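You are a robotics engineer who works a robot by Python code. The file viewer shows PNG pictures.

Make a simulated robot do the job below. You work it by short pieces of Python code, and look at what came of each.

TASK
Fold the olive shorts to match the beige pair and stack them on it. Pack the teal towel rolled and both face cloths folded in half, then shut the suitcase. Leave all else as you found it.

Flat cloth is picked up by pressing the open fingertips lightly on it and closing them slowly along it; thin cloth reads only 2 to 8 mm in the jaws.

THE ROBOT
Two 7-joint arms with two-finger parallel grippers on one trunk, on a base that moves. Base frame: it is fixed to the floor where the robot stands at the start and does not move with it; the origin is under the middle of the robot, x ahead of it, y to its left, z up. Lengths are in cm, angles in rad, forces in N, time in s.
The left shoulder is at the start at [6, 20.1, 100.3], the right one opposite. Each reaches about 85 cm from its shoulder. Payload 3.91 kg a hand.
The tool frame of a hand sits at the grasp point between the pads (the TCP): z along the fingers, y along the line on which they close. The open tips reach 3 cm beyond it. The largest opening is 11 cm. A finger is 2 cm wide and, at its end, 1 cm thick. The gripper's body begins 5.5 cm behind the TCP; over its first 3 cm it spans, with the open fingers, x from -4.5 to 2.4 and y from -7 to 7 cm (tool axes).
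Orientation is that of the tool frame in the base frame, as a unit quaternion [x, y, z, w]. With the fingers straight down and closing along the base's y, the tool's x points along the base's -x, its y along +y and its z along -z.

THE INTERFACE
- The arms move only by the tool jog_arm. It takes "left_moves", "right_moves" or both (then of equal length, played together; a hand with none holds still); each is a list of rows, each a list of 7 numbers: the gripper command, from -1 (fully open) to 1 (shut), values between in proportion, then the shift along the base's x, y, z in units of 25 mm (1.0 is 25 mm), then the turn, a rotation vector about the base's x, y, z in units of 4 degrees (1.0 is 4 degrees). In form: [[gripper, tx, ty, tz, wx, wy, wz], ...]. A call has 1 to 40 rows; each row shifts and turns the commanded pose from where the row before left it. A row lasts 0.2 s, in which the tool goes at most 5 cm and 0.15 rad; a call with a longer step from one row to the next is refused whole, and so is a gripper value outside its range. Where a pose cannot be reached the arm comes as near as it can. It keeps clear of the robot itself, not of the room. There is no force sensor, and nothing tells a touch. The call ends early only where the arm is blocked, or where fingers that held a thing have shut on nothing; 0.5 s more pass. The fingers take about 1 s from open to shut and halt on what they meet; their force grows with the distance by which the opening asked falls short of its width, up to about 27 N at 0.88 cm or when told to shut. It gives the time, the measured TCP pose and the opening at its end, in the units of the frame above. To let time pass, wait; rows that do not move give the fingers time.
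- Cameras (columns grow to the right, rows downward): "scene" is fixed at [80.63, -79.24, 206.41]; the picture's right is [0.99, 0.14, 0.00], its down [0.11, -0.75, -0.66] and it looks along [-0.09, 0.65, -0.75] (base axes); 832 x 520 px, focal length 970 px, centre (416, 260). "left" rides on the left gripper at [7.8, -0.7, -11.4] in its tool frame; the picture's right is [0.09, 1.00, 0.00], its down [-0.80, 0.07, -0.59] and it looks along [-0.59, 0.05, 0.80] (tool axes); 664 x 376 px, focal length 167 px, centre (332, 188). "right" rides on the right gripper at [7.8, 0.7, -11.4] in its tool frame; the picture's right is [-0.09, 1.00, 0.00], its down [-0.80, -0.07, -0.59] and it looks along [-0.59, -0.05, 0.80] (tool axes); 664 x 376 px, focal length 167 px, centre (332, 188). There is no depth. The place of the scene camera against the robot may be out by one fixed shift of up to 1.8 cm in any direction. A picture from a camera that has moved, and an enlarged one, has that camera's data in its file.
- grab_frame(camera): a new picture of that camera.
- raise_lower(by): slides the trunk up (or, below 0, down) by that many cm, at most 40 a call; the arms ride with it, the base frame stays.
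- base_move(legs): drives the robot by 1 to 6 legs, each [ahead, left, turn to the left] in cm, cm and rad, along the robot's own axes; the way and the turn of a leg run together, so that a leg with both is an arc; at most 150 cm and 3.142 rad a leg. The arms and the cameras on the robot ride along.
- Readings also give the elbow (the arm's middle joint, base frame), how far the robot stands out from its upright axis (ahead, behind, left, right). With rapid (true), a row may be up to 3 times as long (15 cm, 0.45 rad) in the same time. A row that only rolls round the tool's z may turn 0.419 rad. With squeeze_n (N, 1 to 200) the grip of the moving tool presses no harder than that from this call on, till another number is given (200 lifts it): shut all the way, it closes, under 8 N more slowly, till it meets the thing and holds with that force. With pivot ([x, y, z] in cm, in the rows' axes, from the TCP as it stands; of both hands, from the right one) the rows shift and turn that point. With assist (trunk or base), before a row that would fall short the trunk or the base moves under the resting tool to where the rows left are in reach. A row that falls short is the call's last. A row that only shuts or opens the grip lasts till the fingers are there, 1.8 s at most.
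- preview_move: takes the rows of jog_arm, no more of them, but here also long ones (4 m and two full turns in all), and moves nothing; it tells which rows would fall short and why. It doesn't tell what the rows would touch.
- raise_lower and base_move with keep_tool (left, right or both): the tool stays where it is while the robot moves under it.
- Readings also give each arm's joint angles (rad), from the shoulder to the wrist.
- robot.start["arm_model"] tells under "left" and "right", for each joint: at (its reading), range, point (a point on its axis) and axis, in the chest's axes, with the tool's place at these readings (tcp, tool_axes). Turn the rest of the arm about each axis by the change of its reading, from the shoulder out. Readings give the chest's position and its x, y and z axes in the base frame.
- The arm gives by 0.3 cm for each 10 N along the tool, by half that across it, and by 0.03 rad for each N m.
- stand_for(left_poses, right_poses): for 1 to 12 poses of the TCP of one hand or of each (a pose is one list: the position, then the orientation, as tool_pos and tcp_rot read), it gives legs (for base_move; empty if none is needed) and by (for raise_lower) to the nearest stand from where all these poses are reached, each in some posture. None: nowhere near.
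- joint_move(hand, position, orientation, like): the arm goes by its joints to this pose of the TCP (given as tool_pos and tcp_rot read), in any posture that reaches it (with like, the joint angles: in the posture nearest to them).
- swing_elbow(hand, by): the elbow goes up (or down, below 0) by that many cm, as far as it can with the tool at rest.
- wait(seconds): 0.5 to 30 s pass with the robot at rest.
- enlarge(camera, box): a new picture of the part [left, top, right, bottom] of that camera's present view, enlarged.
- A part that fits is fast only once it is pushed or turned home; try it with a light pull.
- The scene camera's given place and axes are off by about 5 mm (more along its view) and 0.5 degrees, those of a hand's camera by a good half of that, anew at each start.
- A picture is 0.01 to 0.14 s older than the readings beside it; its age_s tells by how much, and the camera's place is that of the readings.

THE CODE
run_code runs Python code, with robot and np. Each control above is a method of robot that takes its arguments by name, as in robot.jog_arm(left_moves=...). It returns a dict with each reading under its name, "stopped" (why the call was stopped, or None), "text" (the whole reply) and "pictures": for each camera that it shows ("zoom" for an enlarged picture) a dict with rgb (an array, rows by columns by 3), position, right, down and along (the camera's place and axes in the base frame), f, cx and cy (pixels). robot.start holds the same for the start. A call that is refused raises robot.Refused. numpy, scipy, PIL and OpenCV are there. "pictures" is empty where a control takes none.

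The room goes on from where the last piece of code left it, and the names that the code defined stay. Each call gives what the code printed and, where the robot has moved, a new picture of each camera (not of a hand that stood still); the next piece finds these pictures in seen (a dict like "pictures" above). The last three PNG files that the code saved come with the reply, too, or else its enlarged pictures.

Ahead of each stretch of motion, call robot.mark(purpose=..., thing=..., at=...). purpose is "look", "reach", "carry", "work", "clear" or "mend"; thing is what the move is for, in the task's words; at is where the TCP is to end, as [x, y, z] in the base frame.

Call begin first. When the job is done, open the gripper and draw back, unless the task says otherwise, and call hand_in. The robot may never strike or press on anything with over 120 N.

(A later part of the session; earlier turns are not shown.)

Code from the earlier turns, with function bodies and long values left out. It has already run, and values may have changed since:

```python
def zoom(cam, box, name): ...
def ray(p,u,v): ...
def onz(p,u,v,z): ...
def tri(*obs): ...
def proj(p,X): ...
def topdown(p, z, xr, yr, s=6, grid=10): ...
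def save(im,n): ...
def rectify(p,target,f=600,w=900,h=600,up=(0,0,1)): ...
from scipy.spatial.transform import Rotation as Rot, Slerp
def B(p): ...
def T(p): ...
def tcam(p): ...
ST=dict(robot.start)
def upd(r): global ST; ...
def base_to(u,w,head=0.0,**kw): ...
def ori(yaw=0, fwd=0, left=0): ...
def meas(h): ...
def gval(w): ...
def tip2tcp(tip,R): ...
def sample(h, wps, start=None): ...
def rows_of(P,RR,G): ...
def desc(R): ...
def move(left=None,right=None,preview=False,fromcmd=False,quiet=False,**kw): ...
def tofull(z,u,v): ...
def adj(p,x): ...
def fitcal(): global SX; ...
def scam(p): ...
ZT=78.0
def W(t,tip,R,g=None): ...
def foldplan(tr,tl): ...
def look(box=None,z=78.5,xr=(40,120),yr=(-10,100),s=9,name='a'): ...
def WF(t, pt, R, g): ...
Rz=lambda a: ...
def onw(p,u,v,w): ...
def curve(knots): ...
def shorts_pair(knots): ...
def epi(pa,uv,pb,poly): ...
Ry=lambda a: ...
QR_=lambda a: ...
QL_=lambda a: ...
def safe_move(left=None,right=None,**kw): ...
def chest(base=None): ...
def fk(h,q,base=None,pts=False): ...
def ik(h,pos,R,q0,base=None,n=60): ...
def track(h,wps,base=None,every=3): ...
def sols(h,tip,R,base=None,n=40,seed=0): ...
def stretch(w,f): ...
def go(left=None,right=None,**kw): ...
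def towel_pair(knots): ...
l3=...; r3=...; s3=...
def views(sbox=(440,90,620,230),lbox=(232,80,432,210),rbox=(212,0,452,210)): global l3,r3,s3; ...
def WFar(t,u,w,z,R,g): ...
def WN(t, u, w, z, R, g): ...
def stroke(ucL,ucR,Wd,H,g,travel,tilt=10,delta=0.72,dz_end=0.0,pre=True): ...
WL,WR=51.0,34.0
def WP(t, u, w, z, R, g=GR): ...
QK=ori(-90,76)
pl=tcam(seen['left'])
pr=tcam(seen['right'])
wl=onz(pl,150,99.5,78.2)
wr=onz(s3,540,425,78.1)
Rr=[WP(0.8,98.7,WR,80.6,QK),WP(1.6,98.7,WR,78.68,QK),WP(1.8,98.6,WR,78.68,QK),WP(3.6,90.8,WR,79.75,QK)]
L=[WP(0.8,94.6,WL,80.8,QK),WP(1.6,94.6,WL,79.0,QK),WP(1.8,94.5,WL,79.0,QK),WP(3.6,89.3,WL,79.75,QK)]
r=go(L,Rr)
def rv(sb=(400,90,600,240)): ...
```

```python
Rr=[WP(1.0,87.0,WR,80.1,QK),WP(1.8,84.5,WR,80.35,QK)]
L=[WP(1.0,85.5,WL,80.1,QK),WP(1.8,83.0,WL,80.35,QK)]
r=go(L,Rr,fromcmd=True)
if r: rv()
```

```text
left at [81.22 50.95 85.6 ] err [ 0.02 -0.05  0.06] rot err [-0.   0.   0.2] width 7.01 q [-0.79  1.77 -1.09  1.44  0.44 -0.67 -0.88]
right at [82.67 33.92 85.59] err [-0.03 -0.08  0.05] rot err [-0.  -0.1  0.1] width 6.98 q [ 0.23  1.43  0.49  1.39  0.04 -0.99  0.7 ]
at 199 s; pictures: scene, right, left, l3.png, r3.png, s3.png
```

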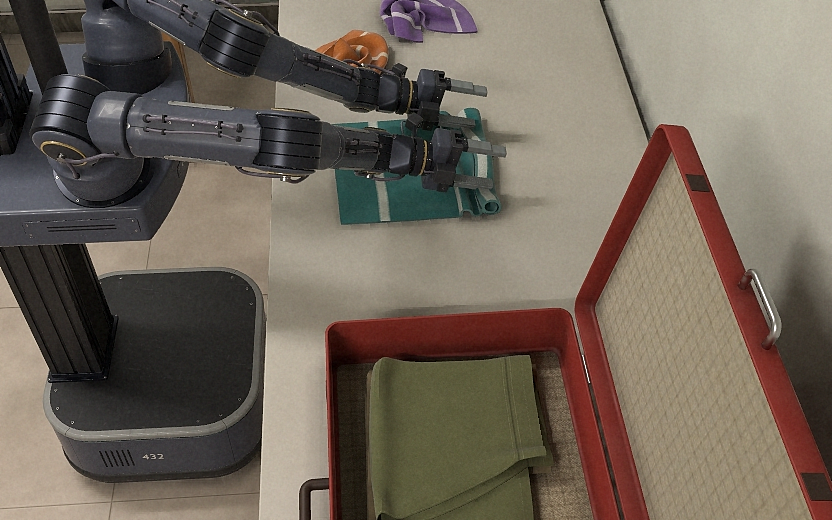

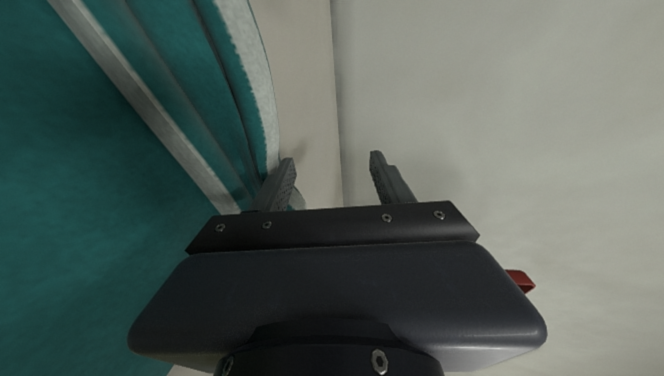

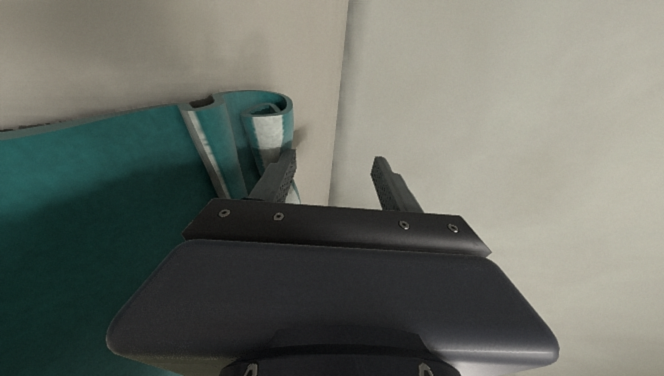

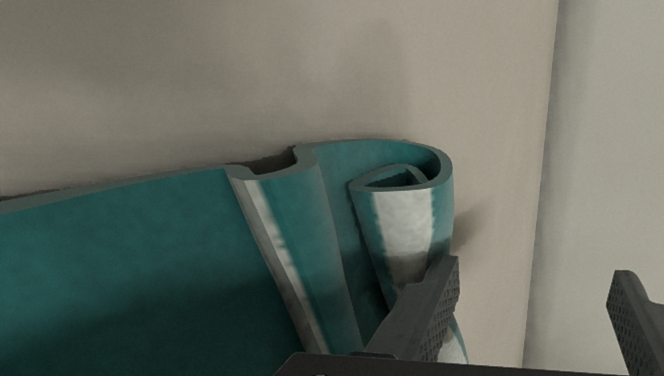

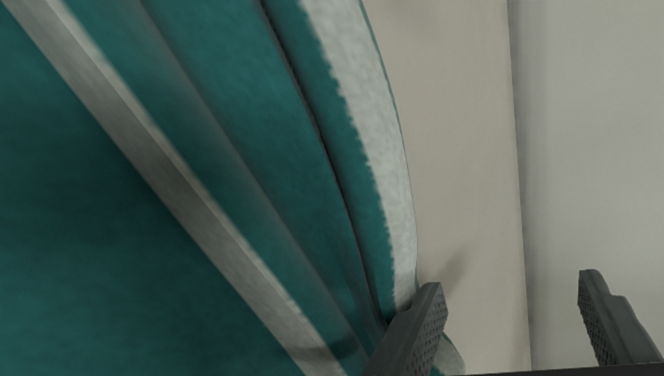

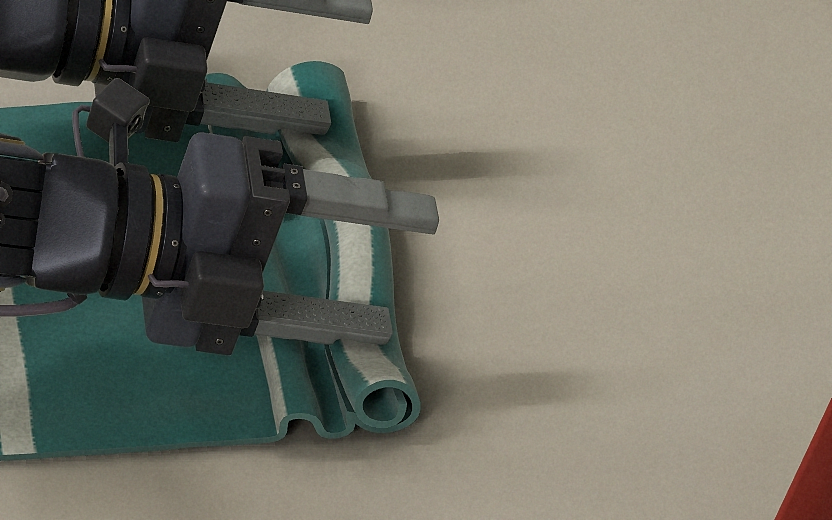

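```python
def QM(h,beta,spin):
    # fingers along the roll axis, tilted down by beta; spin (deg) turns the top toward the robot, about the finger axis
    if h=='left': Q=ori(90,0,-(90-beta));s=1
    else: Q=ori(-90,0,90-beta);s=-1
    return Q*Rot.from_euler('z',s*spin,degrees=True)
for h in('left','right'):
    print(h,desc(QM(h,22,0)),QM(h,0,30).apply([1,0,0]).round(2))
base=(25,42.5,109.3,0)
for h,tip in(('left',[83,53.7,79.6]),('right',[83,31.3,79.6])):
    for s in sols(h,tip,QM(h,22,0),base,n=30): print(h,s[1].round(2),s[2].round(0),round(s[3],2))
```

```text
left z[ 0.   -0.93 -0.37] y[-1.  0. -0.] [-0.5  -0.    0.87]
right z[ 0.    0.93 -0.37] y[1. 0. 0.] [-0.5   0.    0.87]
left [ 0.22  1.4  -0.29  0.96 -2.05 -1.4  -2.45] [ 63.  72. 112.] 0.56
left [ 0.29  1.38 -0.14  0.96  0.94  1.34  0.73] [ 63.  74. 112.] 0.67
left [ 0.31  1.38 -0.1   0.96 -2.23 -1.32 -2.4 ] [ 62.  74. 112.] 0.61
left [ 0.31  1.38 -0.09  0.96 -2.24 -1.32 -2.39] [ 62.  74. 112.] 0.61
left [ 0.33  1.38 -0.04  0.96  0.86  1.3   0.76] [ 62.  75. 112.] 0.68
left [0.4  1.38 0.1  0.96 0.71 1.25 0.82] [ 61.  77. 111.] 0.68
left [0.43 1.39 0.17 0.96 0.64 1.23 0.84] [ 61.  78. 110.] 0.67
left [0.51 1.41 0.35 0.96 0.44 1.18 0.93] [ 60.  80. 109.] 0.65
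left [-0.06  1.62 -1.06  0.96 -1.32 -1.79 -2.49] [ 65.  60. 108.] 0.22
left [0.56 1.43 0.47 0.96 0.32 1.16 0.98] [ 59.  81. 108.] 0.63
left [ 0.58  1.44  0.5   0.96 -2.86 -1.16 -2.14] [ 59.  81. 107.] 0.0
left [ 0.58  1.44  0.5   0.96 -2.86 -1.16 -2.14] [ 59.  81. 107.] 0.0
left [0.58 1.44 0.52 0.96 0.26 1.15 1.01] [ 59.  82. 107.] 0.62
left [-0.09  1.7  -1.22  0.96 -1.15 -1.87 -2.46] [ 64.  58. 106.] 0.14
left [-0.1   1.72 -1.27  0.96 -1.09 -1.9  -2.45] [ 64.  58. 106.] 0.11
left [0.65 1.49 0.69 0.96 0.06 1.14 1.11] [ 58.  83. 105.] 0.57
left [ 0.71  1.54  0.86  0.96 -0.14  1.14  1.2 ] [ 56.  84. 103.] 0.52
left [ 0.73  1.57  0.94  0.96 -0.24  1.15  1.25] [ 56.  84. 101.] 0.48
left [ 0.78  1.65  1.12  0.96 -0.45  1.18  1.35] [55. 84. 99.] 0.41
left [ 0.82  1.96  1.75  0.96  1.99 -1.43 -1.55] [52. 80. 89.] 0.1
left [ 0.79  2.06  1.98  0.96  1.78 -1.54 -1.51] [52. 77. 87.] 0.0
right [ 0.22  1.4  -0.29  0.96 -2.05 -1.4  -2.45] [ 63.  13. 112.] 0.55
right [ 0.29  1.38 -0.14  0.96  0.94  1.34  0.73] [ 63.  11. 112.] 0.67
right [ 0.31  1.38 -0.1   0.96 -2.23 -1.32 -2.4 ] [ 62.  11. 112.] 0.61
right [ 0.31  1.38 -0.09  0.96 -2.24 -1.32 -2.39] [ 62.  11. 112.] 0.61
right [ 0.33  1.38 -0.05  0.96  0.86  1.3   0.76] [ 62.  10. 112.] 0.68
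right [0.4  1.38 0.1  0.96 0.71 1.25 0.82] [ 61.   8. 111.] 0.68
right [0.43 1.39 0.17 0.96 0.64 1.23 0.84] [ 61.   7. 110.] 0.67
right [0.51 1.41 0.35 0.96 0.44 1.18 0.93] [ 60.   5. 109.] 0.65
right [-0.06  1.62 -1.05  0.96 -1.32 -1.79 -2.49] [ 65.  25. 108.] 0.22
right [0.56 1.43 0.47 0.96 0.32 1.16 0.98] [ 59.   4. 108.] 0.63
right [ 0.58  1.44  0.5   0.96 -2.86 -1.16 -2.14] [ 59.   4. 107.] 0.0
right [ 0.58  1.44  0.5   0.96 -2.86 -1.16 -2.14] [ 59.   4. 107.] 0.0
right [0.58 1.44 0.52 0.96 0.26 1.16 1.01] [ 59.   4. 107.] 0.62
right [-0.09  1.7  -1.22  0.96 -1.15 -1.87 -2.46] [ 64.  27. 106.] 0.14
right [-0.1   1.72 -1.27  0.96 -1.09 -1.9  -2.45] [ 64.  27. 106.] 0.11
right [0.65 1.49 0.69 0.96 0.06 1.14 1.11] [ 58.   2. 105.] 0.57
right [ 0.71  1.54  0.86  0.96 -0.14  1.14  1.2 ] [ 56.   1. 103.] 0.52
right [ 0.74  1.57  0.94  0.96 -0.24  1.15  1.25] [ 56.   1. 101.] 0.48
right [ 0.78  1.65  1.12  0.96 -0.45  1.19  1.35] [55.  1. 99.] 0.41
right [ 0.83  1.96  1.75  0.96  1.99 -1.43 -1.55] [52.  5. 89.] 0.1
right [ 0.79  2.06  1.98  0.96  1.78 -1.54 -1.51] [52.  8. 87.] 0.0
at 199 s; pictures: none, as the robot has not moved
```

```python
robot.mark(purpose='reach',thing='teal towel',at=B([83,31,81]).tolist())
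r=base_to(25,42.5,keep_tool='both');print(r['text'])
rv()
```

```text
base [25.05 42.91] -0.002 stopped None
time_s: 202.2
left_tool_pos: [68.23, 67.12, 85.62]
left_tcp_rot: [0.495, 0.614, 0.479, 0.385]
left_gripper_width: 7.02
left_joint angles: [-1.047, 1.775, -0.942, 1.923, 0.529, -0.941, -0.803]
left_elbow: [39.1, 42.9, 112.7]
right_tool_pos: [73.27, 50.75, 85.63]
right_tcp_rot: [0.495, 0.613, 0.48, 0.386]
right_gripper_width: 6.98
right_joint angles: [0.295, 1.379, 0.466, 1.883, -0.002, -1.415, 0.74]
right_elbow: [58.7, 24.4, 112.1]
trunk travel left (down, up): [-53.7, 5.3]
robot x, y, heading: [15.32, 47.27, 0.213]
stands out: [62.0, 29.0, 30.0, 39.0]
chest position: [15.44, 47.01, 109.32]
chest axes: [[0.9771, 0.213, -0.0025], [-0.213, 0.9771, 0.0008], [0.0026, -0.0003, 1.0]]
at 202 s; pictures: scene, l3.png, r3.png, s3.png
```

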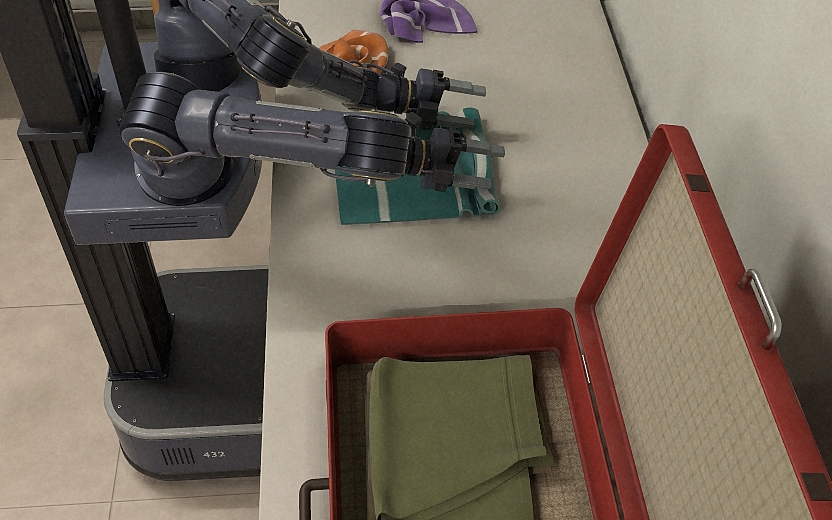

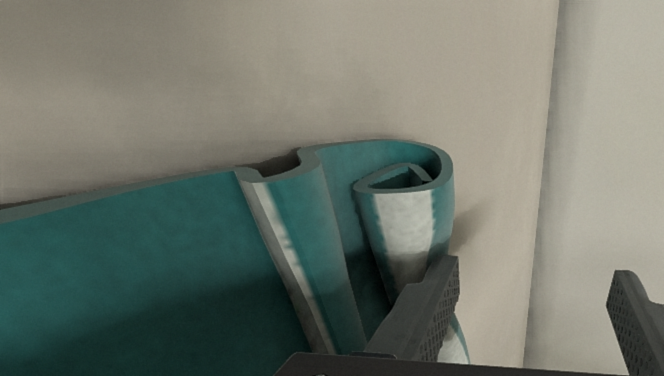

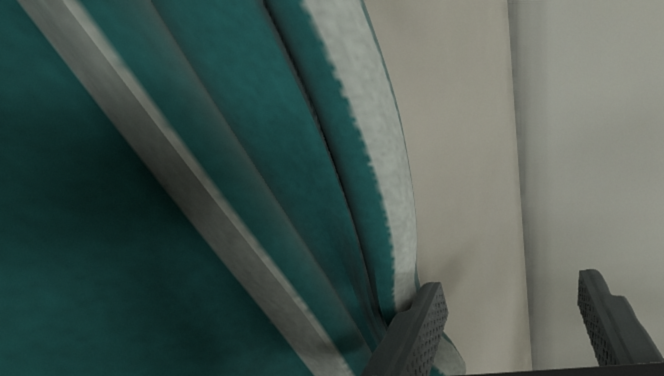

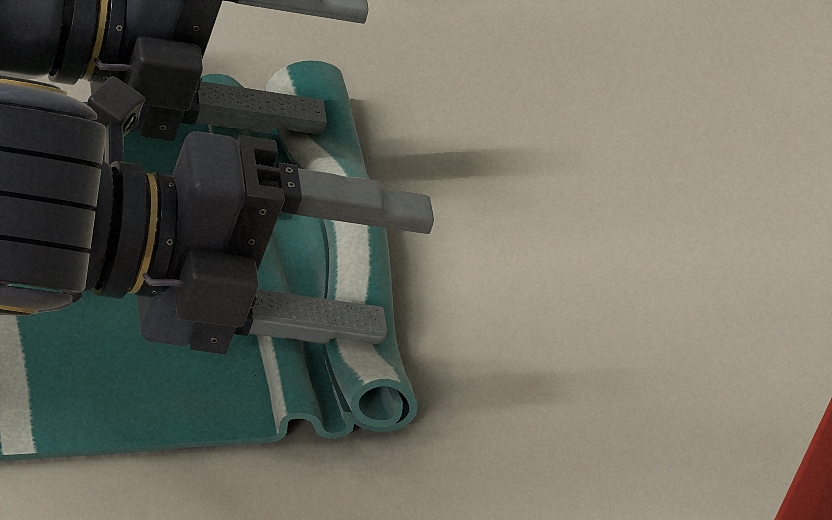

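```python
def jpath(h,q0,q1,n=8):
    for s in np.linspace(0,1,n+1):
        p,Rm,P,A=fk(h,np.array(q0)*(1-s)+np.array(q1)*s,pts=True)
        print(round(s,2),'tip',(p+3*Rm[:,2]).round(1),'z',Rm[:,2].round(2),'cam',(p+Rm@[7.8,0,-11.4]).round(0),'wrist',P[5].round(0),'elbow',P[3].round(0))
Rr=[WP(1.2,84.5,WR-2,86,QK)]
P,RR,G=sample('right',Rr);q=np.array(ST['right_joint angles'])
for i in range(1,len(P)): q,e,el=ik('right',P[i],RR[i],q)
qg,e,el=ik('right',tip2tcp([84,25,88],QM('right',22,0)),QM('right',22,0),[0.5,1.2,0.35,0.96,0.44,1.18,0.93])
print(q.round(2),qg.round(2),e);jpath('right',q,qg)
```

```text
[ 0.32  1.21  0.52  1.98  0.08 -1.35  0.71] [0.55 1.23 0.34 0.95 0.46 1.35 1.01] 2.9723268217097458e-05
0.0 tip [85.6 32.  90.5] z [ 0.97  0.   -0.24] cam [72. 40. 94.] wrist [63. 32. 96.] elbow [ 61.   9. 117.]
0.12 tip [88.  32.3 85.5] z [ 0.9   0.1  -0.42] cam [74. 39. 92.] wrist [67. 30. 95.] elbow [ 61.   8. 117.]
0.25 tip [89.3 32.3 81.5] z [ 0.8   0.21 -0.56] cam [77. 37. 91.] wrist [70. 27. 95.] elbow [ 60.   7. 116.]
0.38 tip [89.8 32.1 78.8] z [ 0.68  0.34 -0.65] cam [79. 35. 91.] wrist [74. 24. 94.] elbow [ 60.   7. 116.]
0.5 tip [89.6 31.7 77.8] z [ 0.55  0.47 -0.69] cam [81. 32. 92.] wrist [77. 21. 94.] elbow [ 60.   6. 116.]
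0.62 tip [89.  31.  78.3] z [ 0.41  0.61 -0.68] cam [82. 28. 93.] wrist [79. 17. 94.] elbow [ 59.   5. 115.]
0.75 tip [87.8 29.7 80.4] z [ 0.27  0.74 -0.61] cam [83. 24. 95.] wrist [81. 12. 95.] elbow [ 59.   4. 115.]
0.88 tip [86.2 27.8 83.7] z [ 0.14  0.85 -0.51] cam [84. 20. 98.] wrist [83.  8. 96.] elbow [ 59.   4. 115.]
1.0 tip [84. 25. 88.] z [-0.    0.93 -0.37] cam [ 84.  15. 101.] wrist [84.  3. 97.] elbow [ 58.   3. 114.]
at 202 s; pictures: none, as the robot has not moved
```

```python
def qpath(h,qs,ts,g):
    # waypoints from a smooth joint-space curve
    tt,Y=curve([(t,)+tuple(q) for t,q in zip(ts,qs)]);out=[]
    p0,R0m=fk(h,qs[0]);m0=meas(h)
    for t,q in zip(tt,Y):
        p,Rm=fk(h,q);out.append((t,p,Rot.from_matrix(Rm),g))
    return out,Y
def simq(h,wps):
    P,RR,G=sample(h,wps);q=np.array(ST[h+'_joint angles']);Q=[]
    for i in range(1,len(P)):
        for s in (0.5,1):
            q,e,el=ik(h,P[i-1]*(1-s)+P[i]*s,Slerp([0,1],RR[i-1:i+1])(s),q)
        Q.append(q)
    return np.array(Q),P+3*RR.apply([0,0,1])
q0=np.array(ST['right_joint angles'])
qg,e,el=ik('right',tip2tcp([84.5,24,84],QM('right',22,0)),QM('right',22,0),[0.5,1.2,0.35,0.96,0.44,1.18,0.93])
qa=np.array([0.33,1.17,0.52,1.95,0.08,-1.25,0.71]);qb=np.array([0.47,0.95,0.43,1.42,0.27,0.0,0.87]);qc=np.array([0.55,1.15,0.35,1.0,0.44,1.05,1.0])
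wp,Y=qpath('right',[q0,qa,qb,qc,qg],[0,1.0,2.6,4.2,5.2],6.5)
Q,tips=simq('right',wp)
for i in range(0,len(Q),2): print(i,tips[i+1].round(1),Y[i].round(2),Q[i].round(2))
def prev_rows(h,wps,extra=()):
    rows=rows_of(*sample(h,wps))
    return rows+list(extra)
Rl=wp[-1][2]
spin=[[0,0,0,3,0,0,0]]+[[0,0,0,0]+list(B(-Rl.apply([0,0,1])*np.radians(20))/np.radians(4))]*12
print(robot.preview_move(right_moves=prev_rows('right',wp,spin))['text'],len(wp))
```

```text
0 [85.4 33.8 85.6] [ 0.3   1.36  0.47  1.89  0.   -1.41  0.74] [ 0.3   1.36  0.47  1.89  0.   -1.41  0.74]
2 [86.2 32.9 88.6] [ 0.31  1.27  0.5   1.93  0.04 -1.35  0.72] [ 0.31  1.27  0.5   1.93  0.04 -1.35  0.72]
4 [87.  31.7 90.9] [ 0.33  1.17  0.52  1.95  0.08 -1.25  0.71] [ 0.33  1.17  0.53  1.95  0.08 -1.25  0.7 ]
6 [89.3 29.6 91. ] [ 0.36  1.1   0.51  1.89  0.12 -1.05  0.73] [ 0.38  1.11  0.54  1.89  0.12 -1.05  0.7 ]
8 [93.1 26.2 90.8] [ 0.4   1.03  0.49  1.74  0.17 -0.72  0.77] [ 0.44  1.05  0.55  1.74  0.19 -0.72  0.7 ]
10 [96.1 22.4 91.3] [ 0.44  0.97  0.46  1.57  0.22 -0.34  0.82] [ 0.48  0.99  0.53  1.57  0.3  -0.35  0.69]
12 [97.1 20.  91.8] [0.47 0.95 0.43 1.42 0.27 0.   0.87] [ 0.47  0.95  0.43  1.42  0.42 -0.    0.72]
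14 [96.3 19.6 91. ] [0.5  0.97 0.41 1.3  0.32 0.29 0.91] [0.46 0.96 0.34 1.3  0.47 0.3  0.8 ]
16 [94.4 20.2 89.7] [0.52 1.02 0.39 1.19 0.38 0.58 0.95] [0.48 1.01 0.31 1.19 0.48 0.59 0.89]
18 [92.  21.1 88.7] [0.54 1.08 0.37 1.09 0.42 0.84 0.99] [0.51 1.08 0.31 1.09 0.49 0.85 0.95]
20 [89.8 21.8 87.9] [0.55 1.15 0.35 1.   0.44 1.05 1.  ] [0.53 1.14 0.31 1.   0.48 1.06 0.98]
22 [87.2 22.8 86.2] [0.55 1.24 0.34 0.91 0.44 1.24 0.99] [0.54 1.24 0.31 0.91 0.46 1.24 0.99]
24 [84.9 23.8 84.3] [0.56 1.33 0.33 0.83 0.44 1.37 0.99] [0.55 1.32 0.31 0.83 0.45 1.38 0.98]
every row is in reach 26
at 202 s; pictures: scene
```

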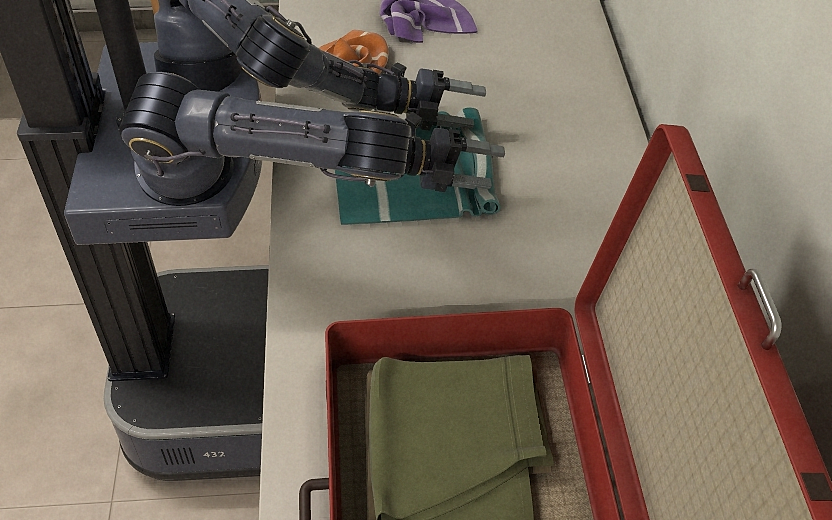

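```python
qg,e,el=ik('right',tip2tcp([84.5,25.3,84],QM('right',22,0)),QM('right',22,0),[0.5,1.2,0.35,0.96,0.44,1.18,0.93])
wp,Y=qpath('right',[q0,qa,qb,qc,qg],[0,1.0,2.6,4.2,5.2],6.0)
r=go(None,wp)
if r: views(sbox=(420,90,600,240),lbox=(82,20,382,210),rbox=(212,60,452,210))
```

```text
right at [84.44 22.54 85.08] err [-0.06  0.02 -0.04] rot err [ 0.1 -0.1  0.1] width 5.98 q [0.54 1.33 0.32 0.87 0.46 1.36 0.97]
at 208 s; pictures: scene, right, l3.png, r3.png, s3.png
```

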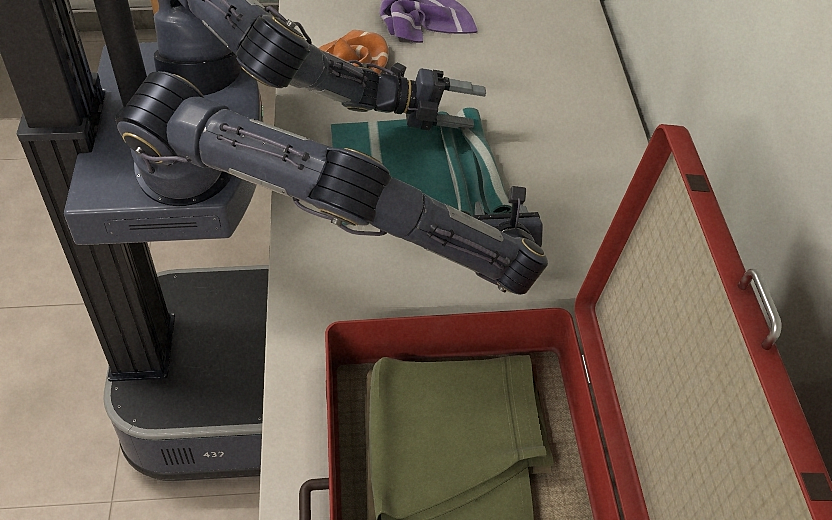

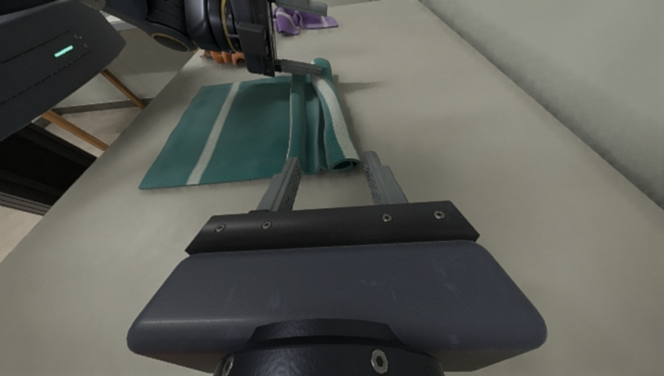

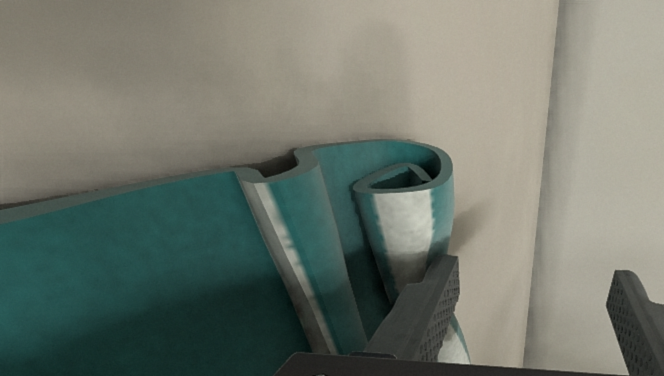

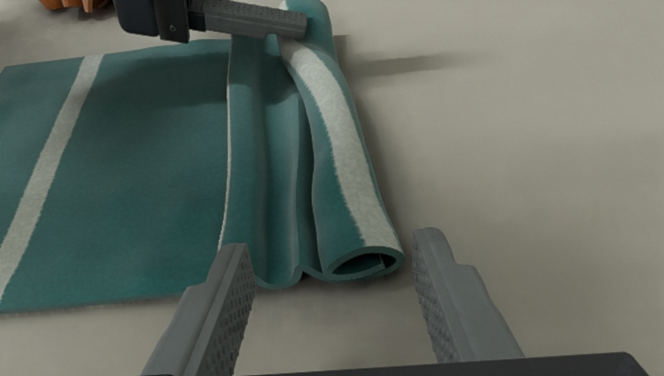

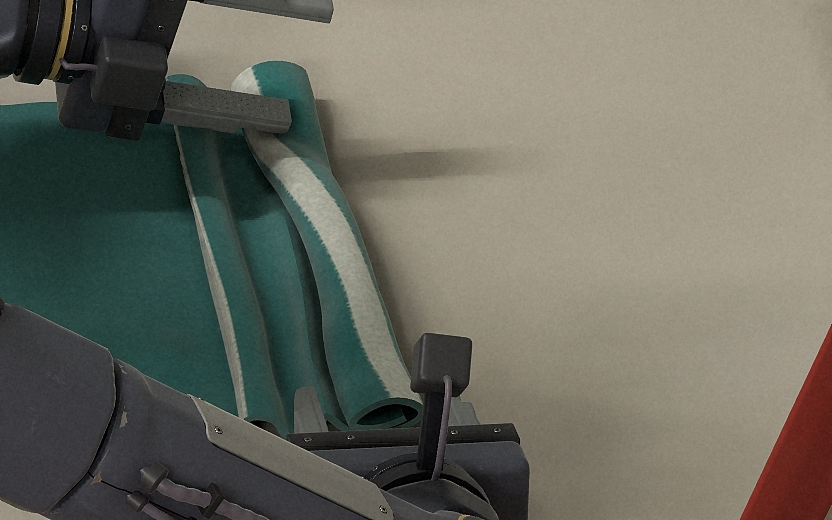

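```python
print('back',tri((r3,404,258),(s3,423,407)),'top',tri((r3,372,246),(s3,390,398)))
w_=onz(r3,355,280,78.05);print(w_)
print([onw(r3,u,v,w_[1])[[0,2]] for u,v in((324,272),(404,258),(372,246),(303,268),(278,288))])
print('line',[onz(r3,u,v,79.3) for u,v in((317,240),(312,190),(312,150))],[onz(r3,u,v,79.5) for u,v in((395,230),(372,165),(350,100))])
print('pleat',[onz(r3,u,v,79.2) for u,v in((303,262),(301,220),(299,160))])
```

```text
back (array([87.74, 28.48, 80.19]), [0.06, 0.06]) top (array([86.41, 31.05, 78.35]), [0.02, 0.02])
[85.31 28.93 78.05]
[array([83.67, 78.96]), array([87.89, 79.61]), array([86.24, 80.73]), array([82.61, 79.43]), array([80.97, 77.84])]
line [array([83.36, 30.94, 79.3 ]), array([83.11, 35.02, 79.3 ]), array([83.13, 38.83, 79.3 ])] [array([87.67, 31.03, 79.5 ]), array([86.87, 36.57, 79.5 ]), array([85.9 , 43.74, 79.5 ])]
pleat [array([82.57, 29.53, 79.2 ]), array([82.44, 32.68, 79.2 ]), array([82.27, 38.07, 79.2 ])]
at 208 s; pictures: none, as the robot has not moved
```

```python
Q=QM('right',24,0)
r=go(None,[W(0.8,[85.8,30.5,82.5],Q,5.2),W(1.6,[85.8,31.7,79.6],Q,5.2)])
robot.mark(purpose='work',thing='teal towel',at=B([87,29,81]).tolist())
r=go(None,[W(1.4,[87.0,31.7,79.6],Q,2.0),W(1.6,[87.0,31.7,79.6],Q,0),W(2.2,[87.0,31.7,79.6],Q,0)],fromcmd=True,squeeze_n=8)
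if r: views(sbox=(420,90,600,240),lbox=(82,20,382,210),rbox=(232,80,432,210))
```

```text
right at [85.85 28.9  80.79] err [ 0.05 -0.06 -0.03] rot err [0.1 0.1 0.1] width 5.17 q [0.44 1.44 0.31 0.82 0.46 1.24 0.98]
right at [87.01 28.95 80.87] err [ 0.01 -0.01  0.05] rot err [0.  0.1 0. ] width 1.44 q [0.42 1.48 0.3  0.73 0.46 1.28 1.01]
at 214 s; pictures: scene, right, l3.png, r3.png, s3.png
```

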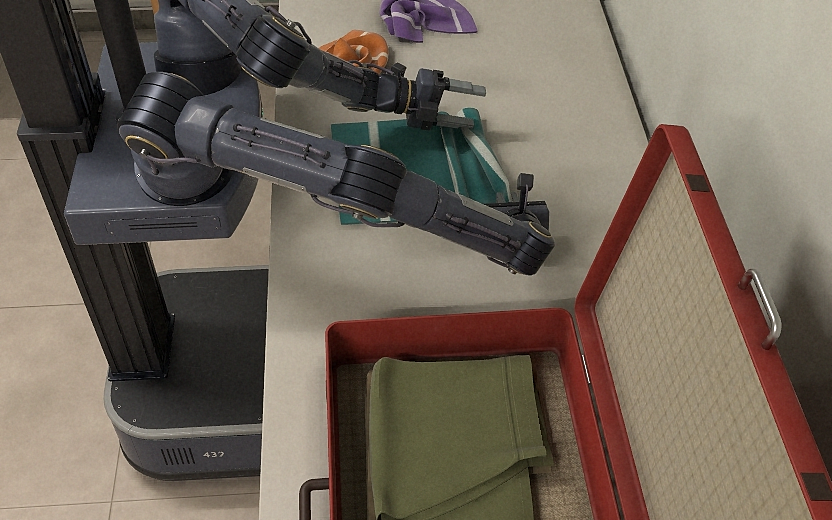

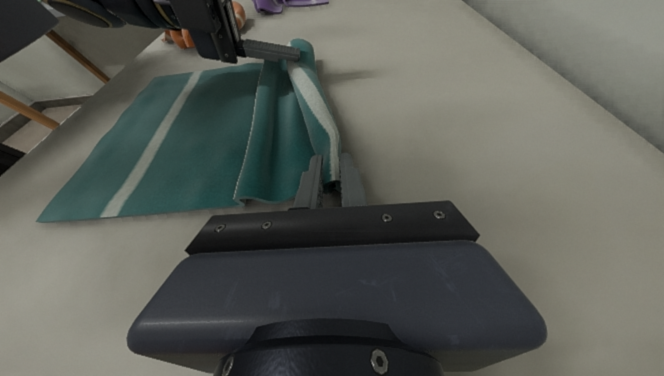

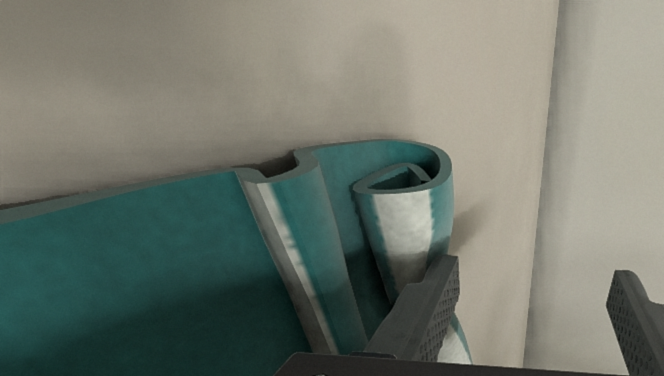

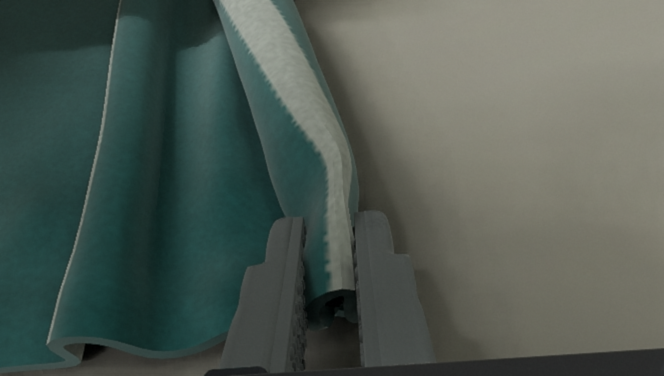

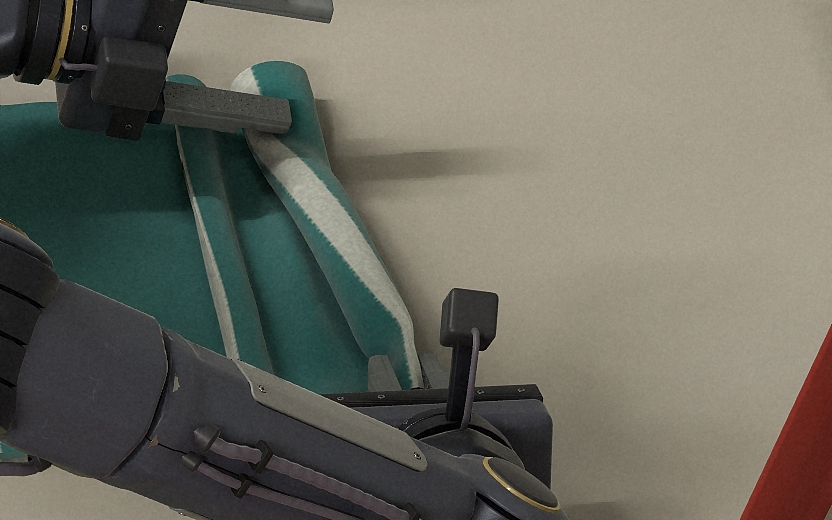

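```python
q0=np.array(ST['left_joint angles'])
qg,e,el=ik('left',tip2tcp([85,60,84.5],QM('left',22,0)),QM('left',22,0),[0.45,1.2,0.25,0.96,0.5,1.18,0.93])
print(q0,qg)
qa=np.array([-0.93,1.5,-0.85,1.95,0.53,-0.85,-0.72]);qb=np.array([-0.2,0.93,-0.3,1.5,0.5,0.0,0.1]);qc=np.array([0.36,1.1,0.15,1.05,0.48,1.03,0.78])
wp,Y=qpath('left',[q0,qa,qb,qc,qg],[0,1.0,2.8,4.6,5.6],6.0)
Q,tips=simq('left',wp)
for i in range(0,len(Q),2):
    p,Rm,P,A=fk('left',Q[i],pts=True)
    print(i,tips[i+1].round(1),Y[i].round(2),Q[i].round(2),'cam',(p+Rm@[7.8,0,-11.4]).round(0),'wr',P[5].round(0),'el',P[3].round(0))
```

```text
[-1.05  1.77 -0.94  1.92  0.53 -0.94 -0.8 ] [0.51 1.33 0.26 0.83 0.52 1.39 0.97]
0 [83.9 51.2 85.3] [-1.04  1.76 -0.94  1.93  0.53 -0.94 -0.8 ] [-1.04  1.76 -0.94  1.93  0.53 -0.93 -0.79] cam [70. 59. 89.] wr [61. 51. 91.] el [ 48.  34. 113.]
2 [84.2 52.5 86.6] [-1.    1.64 -0.9   1.94  0.53 -0.9  -0.77] [-1.02  1.66 -0.93  1.94  0.53 -0.88 -0.73] cam [70. 59. 89.] wr [62. 51. 93.] el [ 49.  35. 116.]
4 [84.6 54.3 87.4] [-0.93  1.5  -0.85  1.95  0.53 -0.85 -0.72] [-0.97  1.55 -0.9   1.95  0.52 -0.82 -0.64] cam [69. 60. 90.] wr [62. 51. 95.] el [ 50.  37. 120.]
6 [85.5 55.7 86.9] [-0.82  1.36 -0.77  1.91  0.53 -0.74 -0.61] [-0.87  1.4  -0.83  1.91  0.5  -0.71 -0.52] cam [70. 59. 89.] wr [65. 52. 97.] el [ 53.  41. 123.]
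8 [87.9 56.7 86.6] [-0.65  1.19 -0.64  1.81  0.52 -0.56 -0.43] [-0.69  1.22 -0.7   1.81  0.48 -0.54 -0.34] cam [72. 57. 89.] wr [69. 53. 99.] el [ 55.  48. 127.]
10 [91.2 57.8 88.1] [-0.46  1.04 -0.5   1.68  0.51 -0.34 -0.21] [-0.48  1.05 -0.53  1.68  0.48 -0.33 -0.15] cam [75. 56. 91.] wr [ 73.  56. 103.] el [ 57.  56. 130.]
12 [93.8 59.2 90. ] [-0.28  0.94 -0.36  1.55  0.5  -0.11  0.01] [-0.27  0.94 -0.36  1.55  0.52 -0.11 -0.01] cam [79. 56. 95.] wr [ 77.  60. 107.] el [ 57.  63. 131.]
14 [94.3 59.5 89.2] [-0.13  0.93 -0.24  1.45  0.5   0.11  0.18] [-0.14  0.94 -0.27  1.45  0.61  0.12  0.09] cam [80. 56. 97.] wr [ 80.  63. 107.] el [ 58.  66. 129.]
16 [93.4 59.2 87.8] [ 0.01  0.96 -0.13  1.35  0.49  0.35  0.35] [-0.05  0.97 -0.24  1.35  0.7   0.38  0.21] cam [82. 57. 99.] wr [ 82.  67. 107.] el [ 59.  68. 128.]
18 [91.9 58.8 87.1] [ 0.15  0.99 -0.02  1.25  0.49  0.6   0.52] [ 0.03  1.01 -0.24  1.25  0.76  0.66  0.36] cam [ 83.  59. 100.] wr [ 83.  70. 106.] el [ 60.  70. 126.]
20 [90.2 58.8 87.1] [0.27 1.04 0.08 1.15 0.48 0.83 0.66] [ 0.11  1.05 -0.22  1.15  0.79  0.92  0.51] cam [ 83.  62. 102.] wr [ 84.  74. 104.] el [ 60.  72. 124.]
22 [88.8 59.6 87.4] [0.36 1.1  0.15 1.05 0.48 1.03 0.78] [ 0.19  1.1  -0.21  1.05  0.82  1.13  0.63] cam [ 84.  65. 102.] wr [ 85.  77. 102.] el [ 61.  73. 122.]
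24 [87.1 60.  86.4] [0.44 1.2  0.21 0.94 0.49 1.22 0.88] [ 0.27  1.2  -0.18  0.94  0.85  1.32  0.74] cam [ 85.  68. 100.] wr [85. 80. 99.] el [ 61.  75. 118.]
26 [85.3 60.  84.8] [0.5  1.31 0.25 0.84 0.51 1.37 0.96] [ 0.34  1.3  -0.15  0.84  0.88  1.47  0.83] cam [85. 70. 98.] wr [85. 82. 94.] el [ 62.  76. 114.]
at 214 s; pictures: none, as the robot has not moved
```

```python
robot.mark(purpose='reach',thing='teal towel',at=B([85,56,81]).tolist())
r=go(wp,None)
if r: views(sbox=(420,70,600,220),lbox=(212,60,452,210),rbox=(232,20,432,210))
```

```text
time x 1.77
left at [85.03 62.76 85.65] err [ 0.03 -0.02  0.03] rot err [ 0.1  0.2 -0.1] width 6.02 q [ 0.35  1.31 -0.14  0.84  0.88  1.49  0.85]
at 225 s; pictures: scene, left, l3.png, r3.png, s3.png
```

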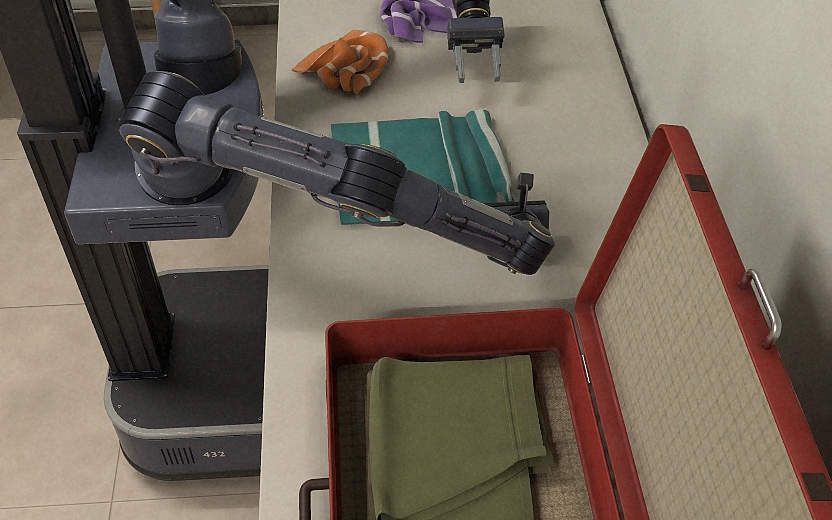

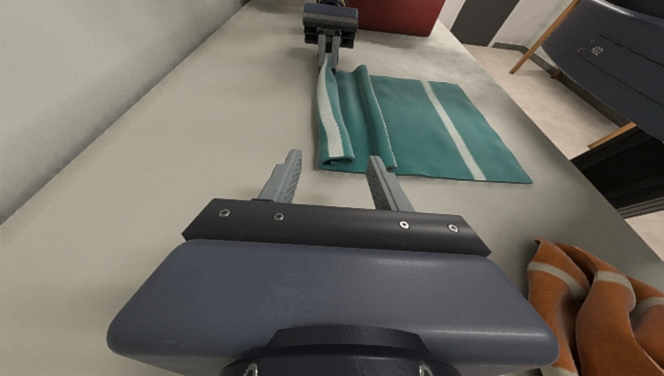

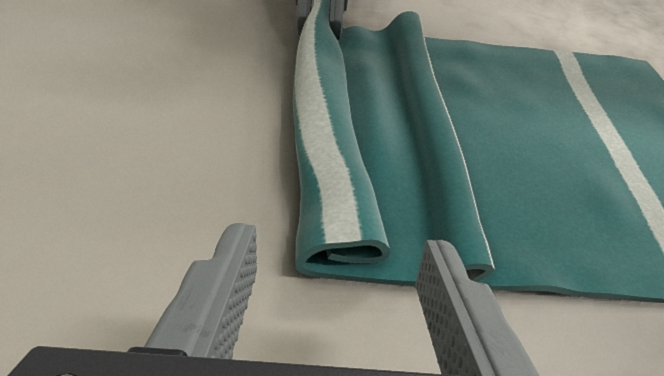

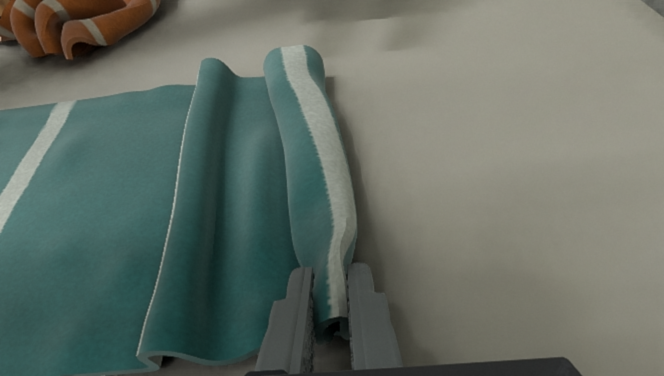

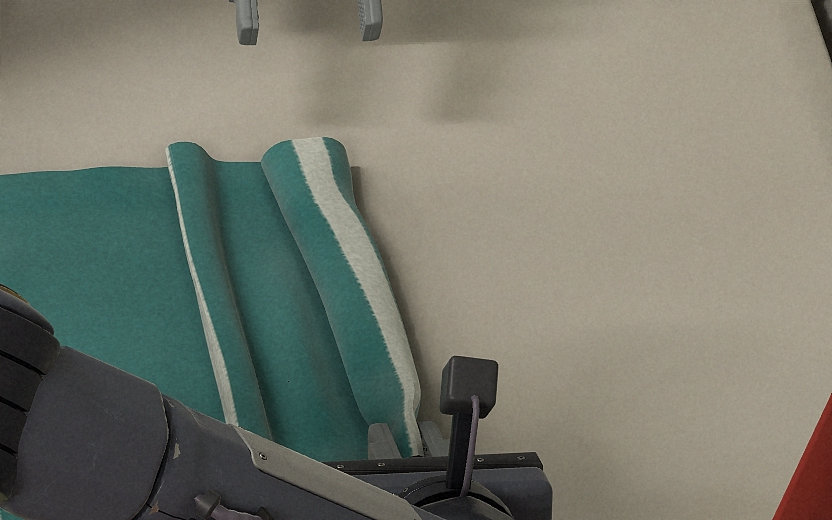

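```python
print(tri((l3,360,241),(s3,292,139)),tri((l3,326,244),(s3,324,137)))
w_=onz(l3,330,277,78.1);print(w_)
print([onw(l3,u,v,w_[1]-0.4)[[0,2]] for u,v in((389,250),(296,268),(340,241))])
print('line',[onz(l3,u,v,79.3) for u,v in((388,240),(372,170),(355,120))],[onz(l3,u,v,79.3) for u,v in((297,250),(299,190),(295,130))])
```

```text
(array([83.49, 55.41, 80.82]), [0.14, 0.14]) (array([85.32, 55.65, 80.66]), [0.2, 0.2])
[84.69 55.85 78.1 ]
[array([81.73, 80.33]), array([86.66, 78.17]), array([84.4 , 80.71])]
line [array([81.5 , 53.78, 79.3 ]), array([82.32, 47.81, 79.3 ]), array([83.45, 42.59, 79.3 ])] [array([86.65, 55.08, 79.3 ]), array([86.89, 50.3 , 79.3 ]), array([87.59, 44.42, 79.3 ])]
at 225 s; pictures: none, as the robot has not moved
```

```python
Q=QM('left',24,0)
r=go([W(0.8,[84.2,54.3,82.5],Q,6.0),W(1.6,[84.2,52.8,79.6],Q,6.0)],None)
robot.mark(purpose='work',thing='teal towel',at=B([85,55,87]).tolist())
r=go([W(1.6,[85.6,52.8,79.6],Q,2.0),W(1.8,[85.6,52.8,79.6],Q,0),W(2.4,[85.6,52.8,79.6],Q,0)],None,fromcmd=True,squeeze_n=8)
def wind(knots,wl,wr,skew=0.7):
    tt,Y=curve(knots);L=[];Rr=[]
    for t,(u,h,b,s) in zip(tt,Y):
        L.append(W(t,[u-skew,wl,ZT+h],QM('left',b,s)));Rr.append(W(t,[u+skew,wr,ZT+h],QM('right',b,s)))
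    return L,Rr
for smax in (215,225,235):
    K=[(0,86.3,1.6,24,0),(1.6,85,6,15,25),(3.1,83,9,8,85),(4.7,83,9.5,8,150),(7.0,83.5,9.0,10,smax)]
    L,Rr=wind(K,52.8,31.7);move(L,Rr,preview=True)
print(simq('left',L)[0][[10,20,28,-1]],simq('right',Rr)[0][[10,20,28,-1]])
views(sbox=(420,70,600,220),lbox=(212,60,452,210),rbox=(232,20,432,210))
```

```text
left at [84.17 55.49 80.75] err [-0.03 -0.05 -0.07] rot err [-0.2 -0.2 -0.2] width 6.02 q [ 0.26  1.38 -0.13  0.95  0.94  1.3   0.76]
left at [85.64 55.46 80.82] err [ 0.04 -0.09 -0.  ] rot err [-0.2  0.  -0.1] width 1.68 q [ 0.26  1.42 -0.13  0.85  0.93  1.34  0.82]
rows 35 max step 0.69 0.16
every row is in reach
rows 35 max step 0.69 0.16
every row is in reach
rows 35 max step 0.69 0.172
every row is in reach
[[ 0.37  1.34  0.05  0.99  0.9   1.4  -0.01]
 [ 0.5   1.32  0.3   1.06  0.72  1.34 -1.43]
 [ 0.59  1.36  0.51  1.05  0.49  1.26 -2.57]
 [ 0.69  1.44  0.78  1.04  0.19  1.21 -3.  ]] [[ 0.57  1.43  0.53  0.88  0.41  1.32  0.22]
 [ 0.7   1.49  0.84  0.96  0.14  1.27 -1.14]
 [ 0.76  1.58  1.08  0.95 -0.14  1.27 -2.24]
 [ 0.77  1.62  1.18  0.94 -0.27  1.28 -2.77]]
at 232 s; pictures: scene, left, l3.png, r3.png, s3.png
```

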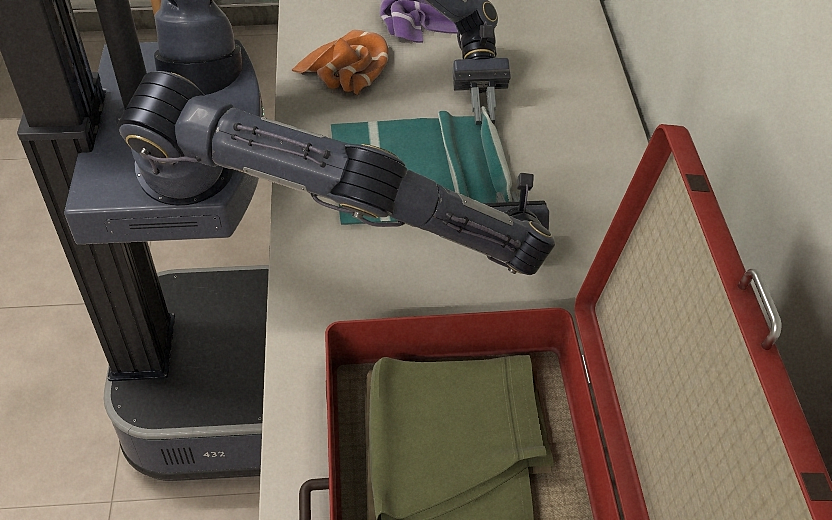

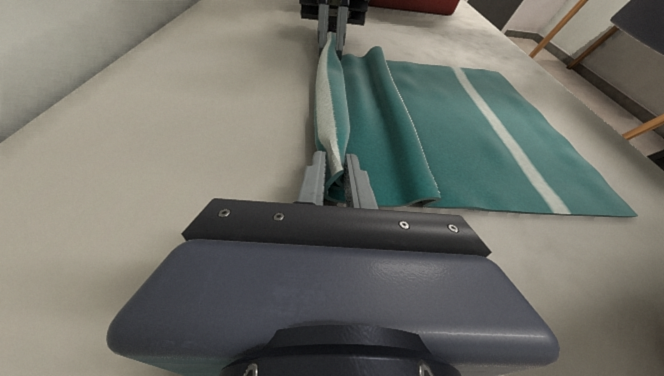

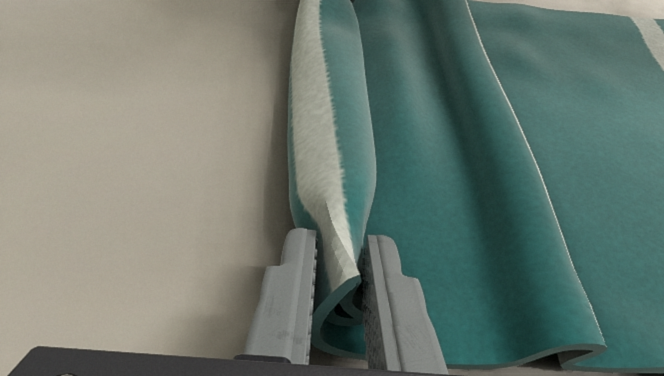

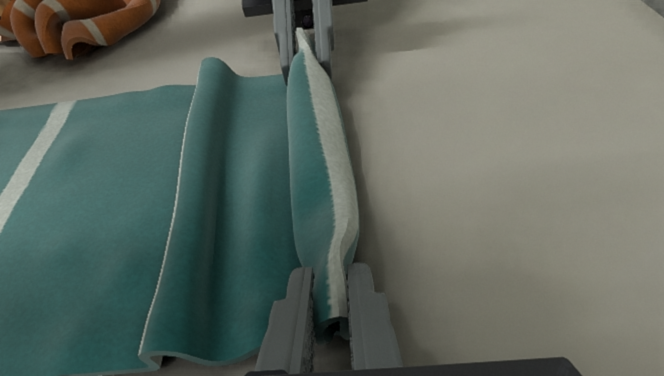

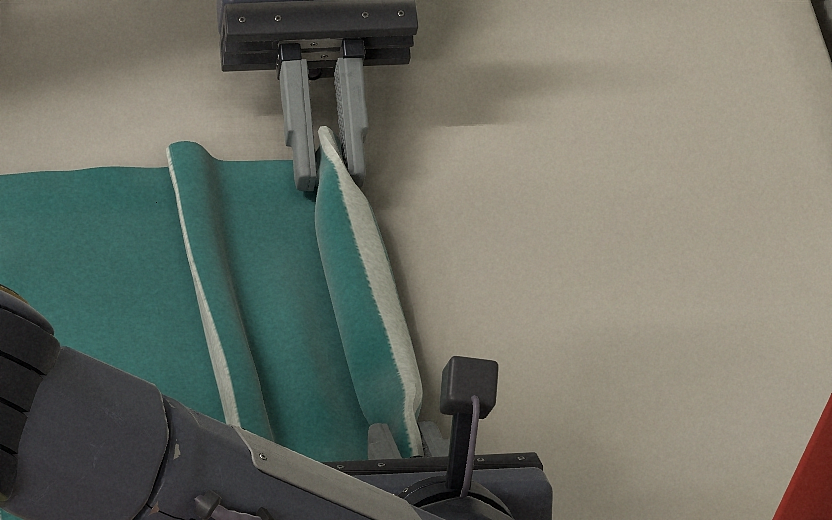

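```python
def segdist_box(a,b,lo,hi):
    s=np.linspace(0,1,20)[:,None];P=a*(1-s)+b*s
    return np.linalg.norm(np.maximum(0,np.maximum(lo-P,P-hi)),axis=1).min()
CASE=(np.array([54,-67,78.]),np.array([93,-2.2,89.]));LID=(np.array([92.5,-67,89.]),np.array([103,-2.2,128.]))
def clearance(h,Q):
    out=[]
    for q in Q:
        p,Rm,P,A=fk(h,q,pts=True)
        out.append([segdist_box(P[3],P[5],*CASE),segdist_box(P[1],P[3],*CASE),segdist_box(P[3],P[5],*LID),(p+Rm@[7.8,0,-11.4])[2]-ZT,P[5][2]-ZT,P[3][2]-ZT])
    return np.array(out).min(0)
K=[(0,86.3,1.6,24,0),(1.8,85,6,15,25),(3.5,83,9,8,88),(5.3,83,9.5,8,158),(8.0,83.5,8.5,10,235)]
L,Rr=wind(K,52.8,31.7)
print(clearance('right',simq('right',Rr)[0]),clearance('left',simq('left',L)[0]))
move(L,Rr,preview=True)
```

```text
[ 9.24 10.82 13.11  3.72 11.19 21.27] [76.28 71.91 76.81  3.72 11.19 27.54]
rows 40 max step 0.62 0.149
every row is in reach
at 232 s; pictures: scene
```

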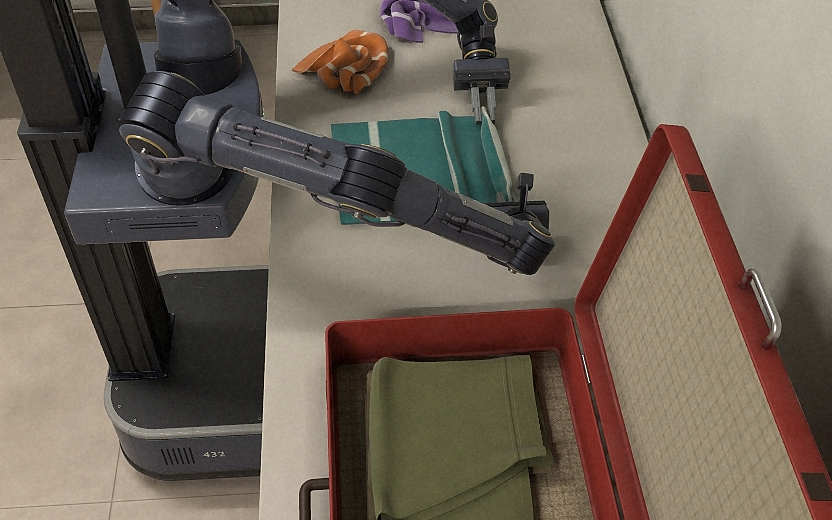

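```python
K=[(0,86.3,1.6,24,0),(1.8,85,6.3,15,25),(3.5,83,9.6,8,87),(5.3,83,10.4,8,157),(8.0,83.5,9.0,10,232)]
L,Rr=wind(K,52.8,31.7)
r=safe_move(L,Rr,fromcmd=True)
if r: views(sbox=(380,60,580,220),lbox=(182,20,482,210),rbox=(182,20,482,210))
```

```text
left at [82.72 55.71 87.55] err [-0.08 -0.04  0.03] rot err [ 0.1 -0.2  0.2] width 0.94 q [ 0.68  1.41  0.72  1.06  0.26  1.21 -2.99]
right at [84.18 28.72 87.55] err [-0.02 -0.02  0.03] rot err [ 0.1  0.1 -0. ] width 0.82 q [ 0.78  1.62  1.18  0.95 -0.26  1.28 -2.72]
at 241 s; pictures: scene, right, left, l3.png, r3.png, s3.png
```

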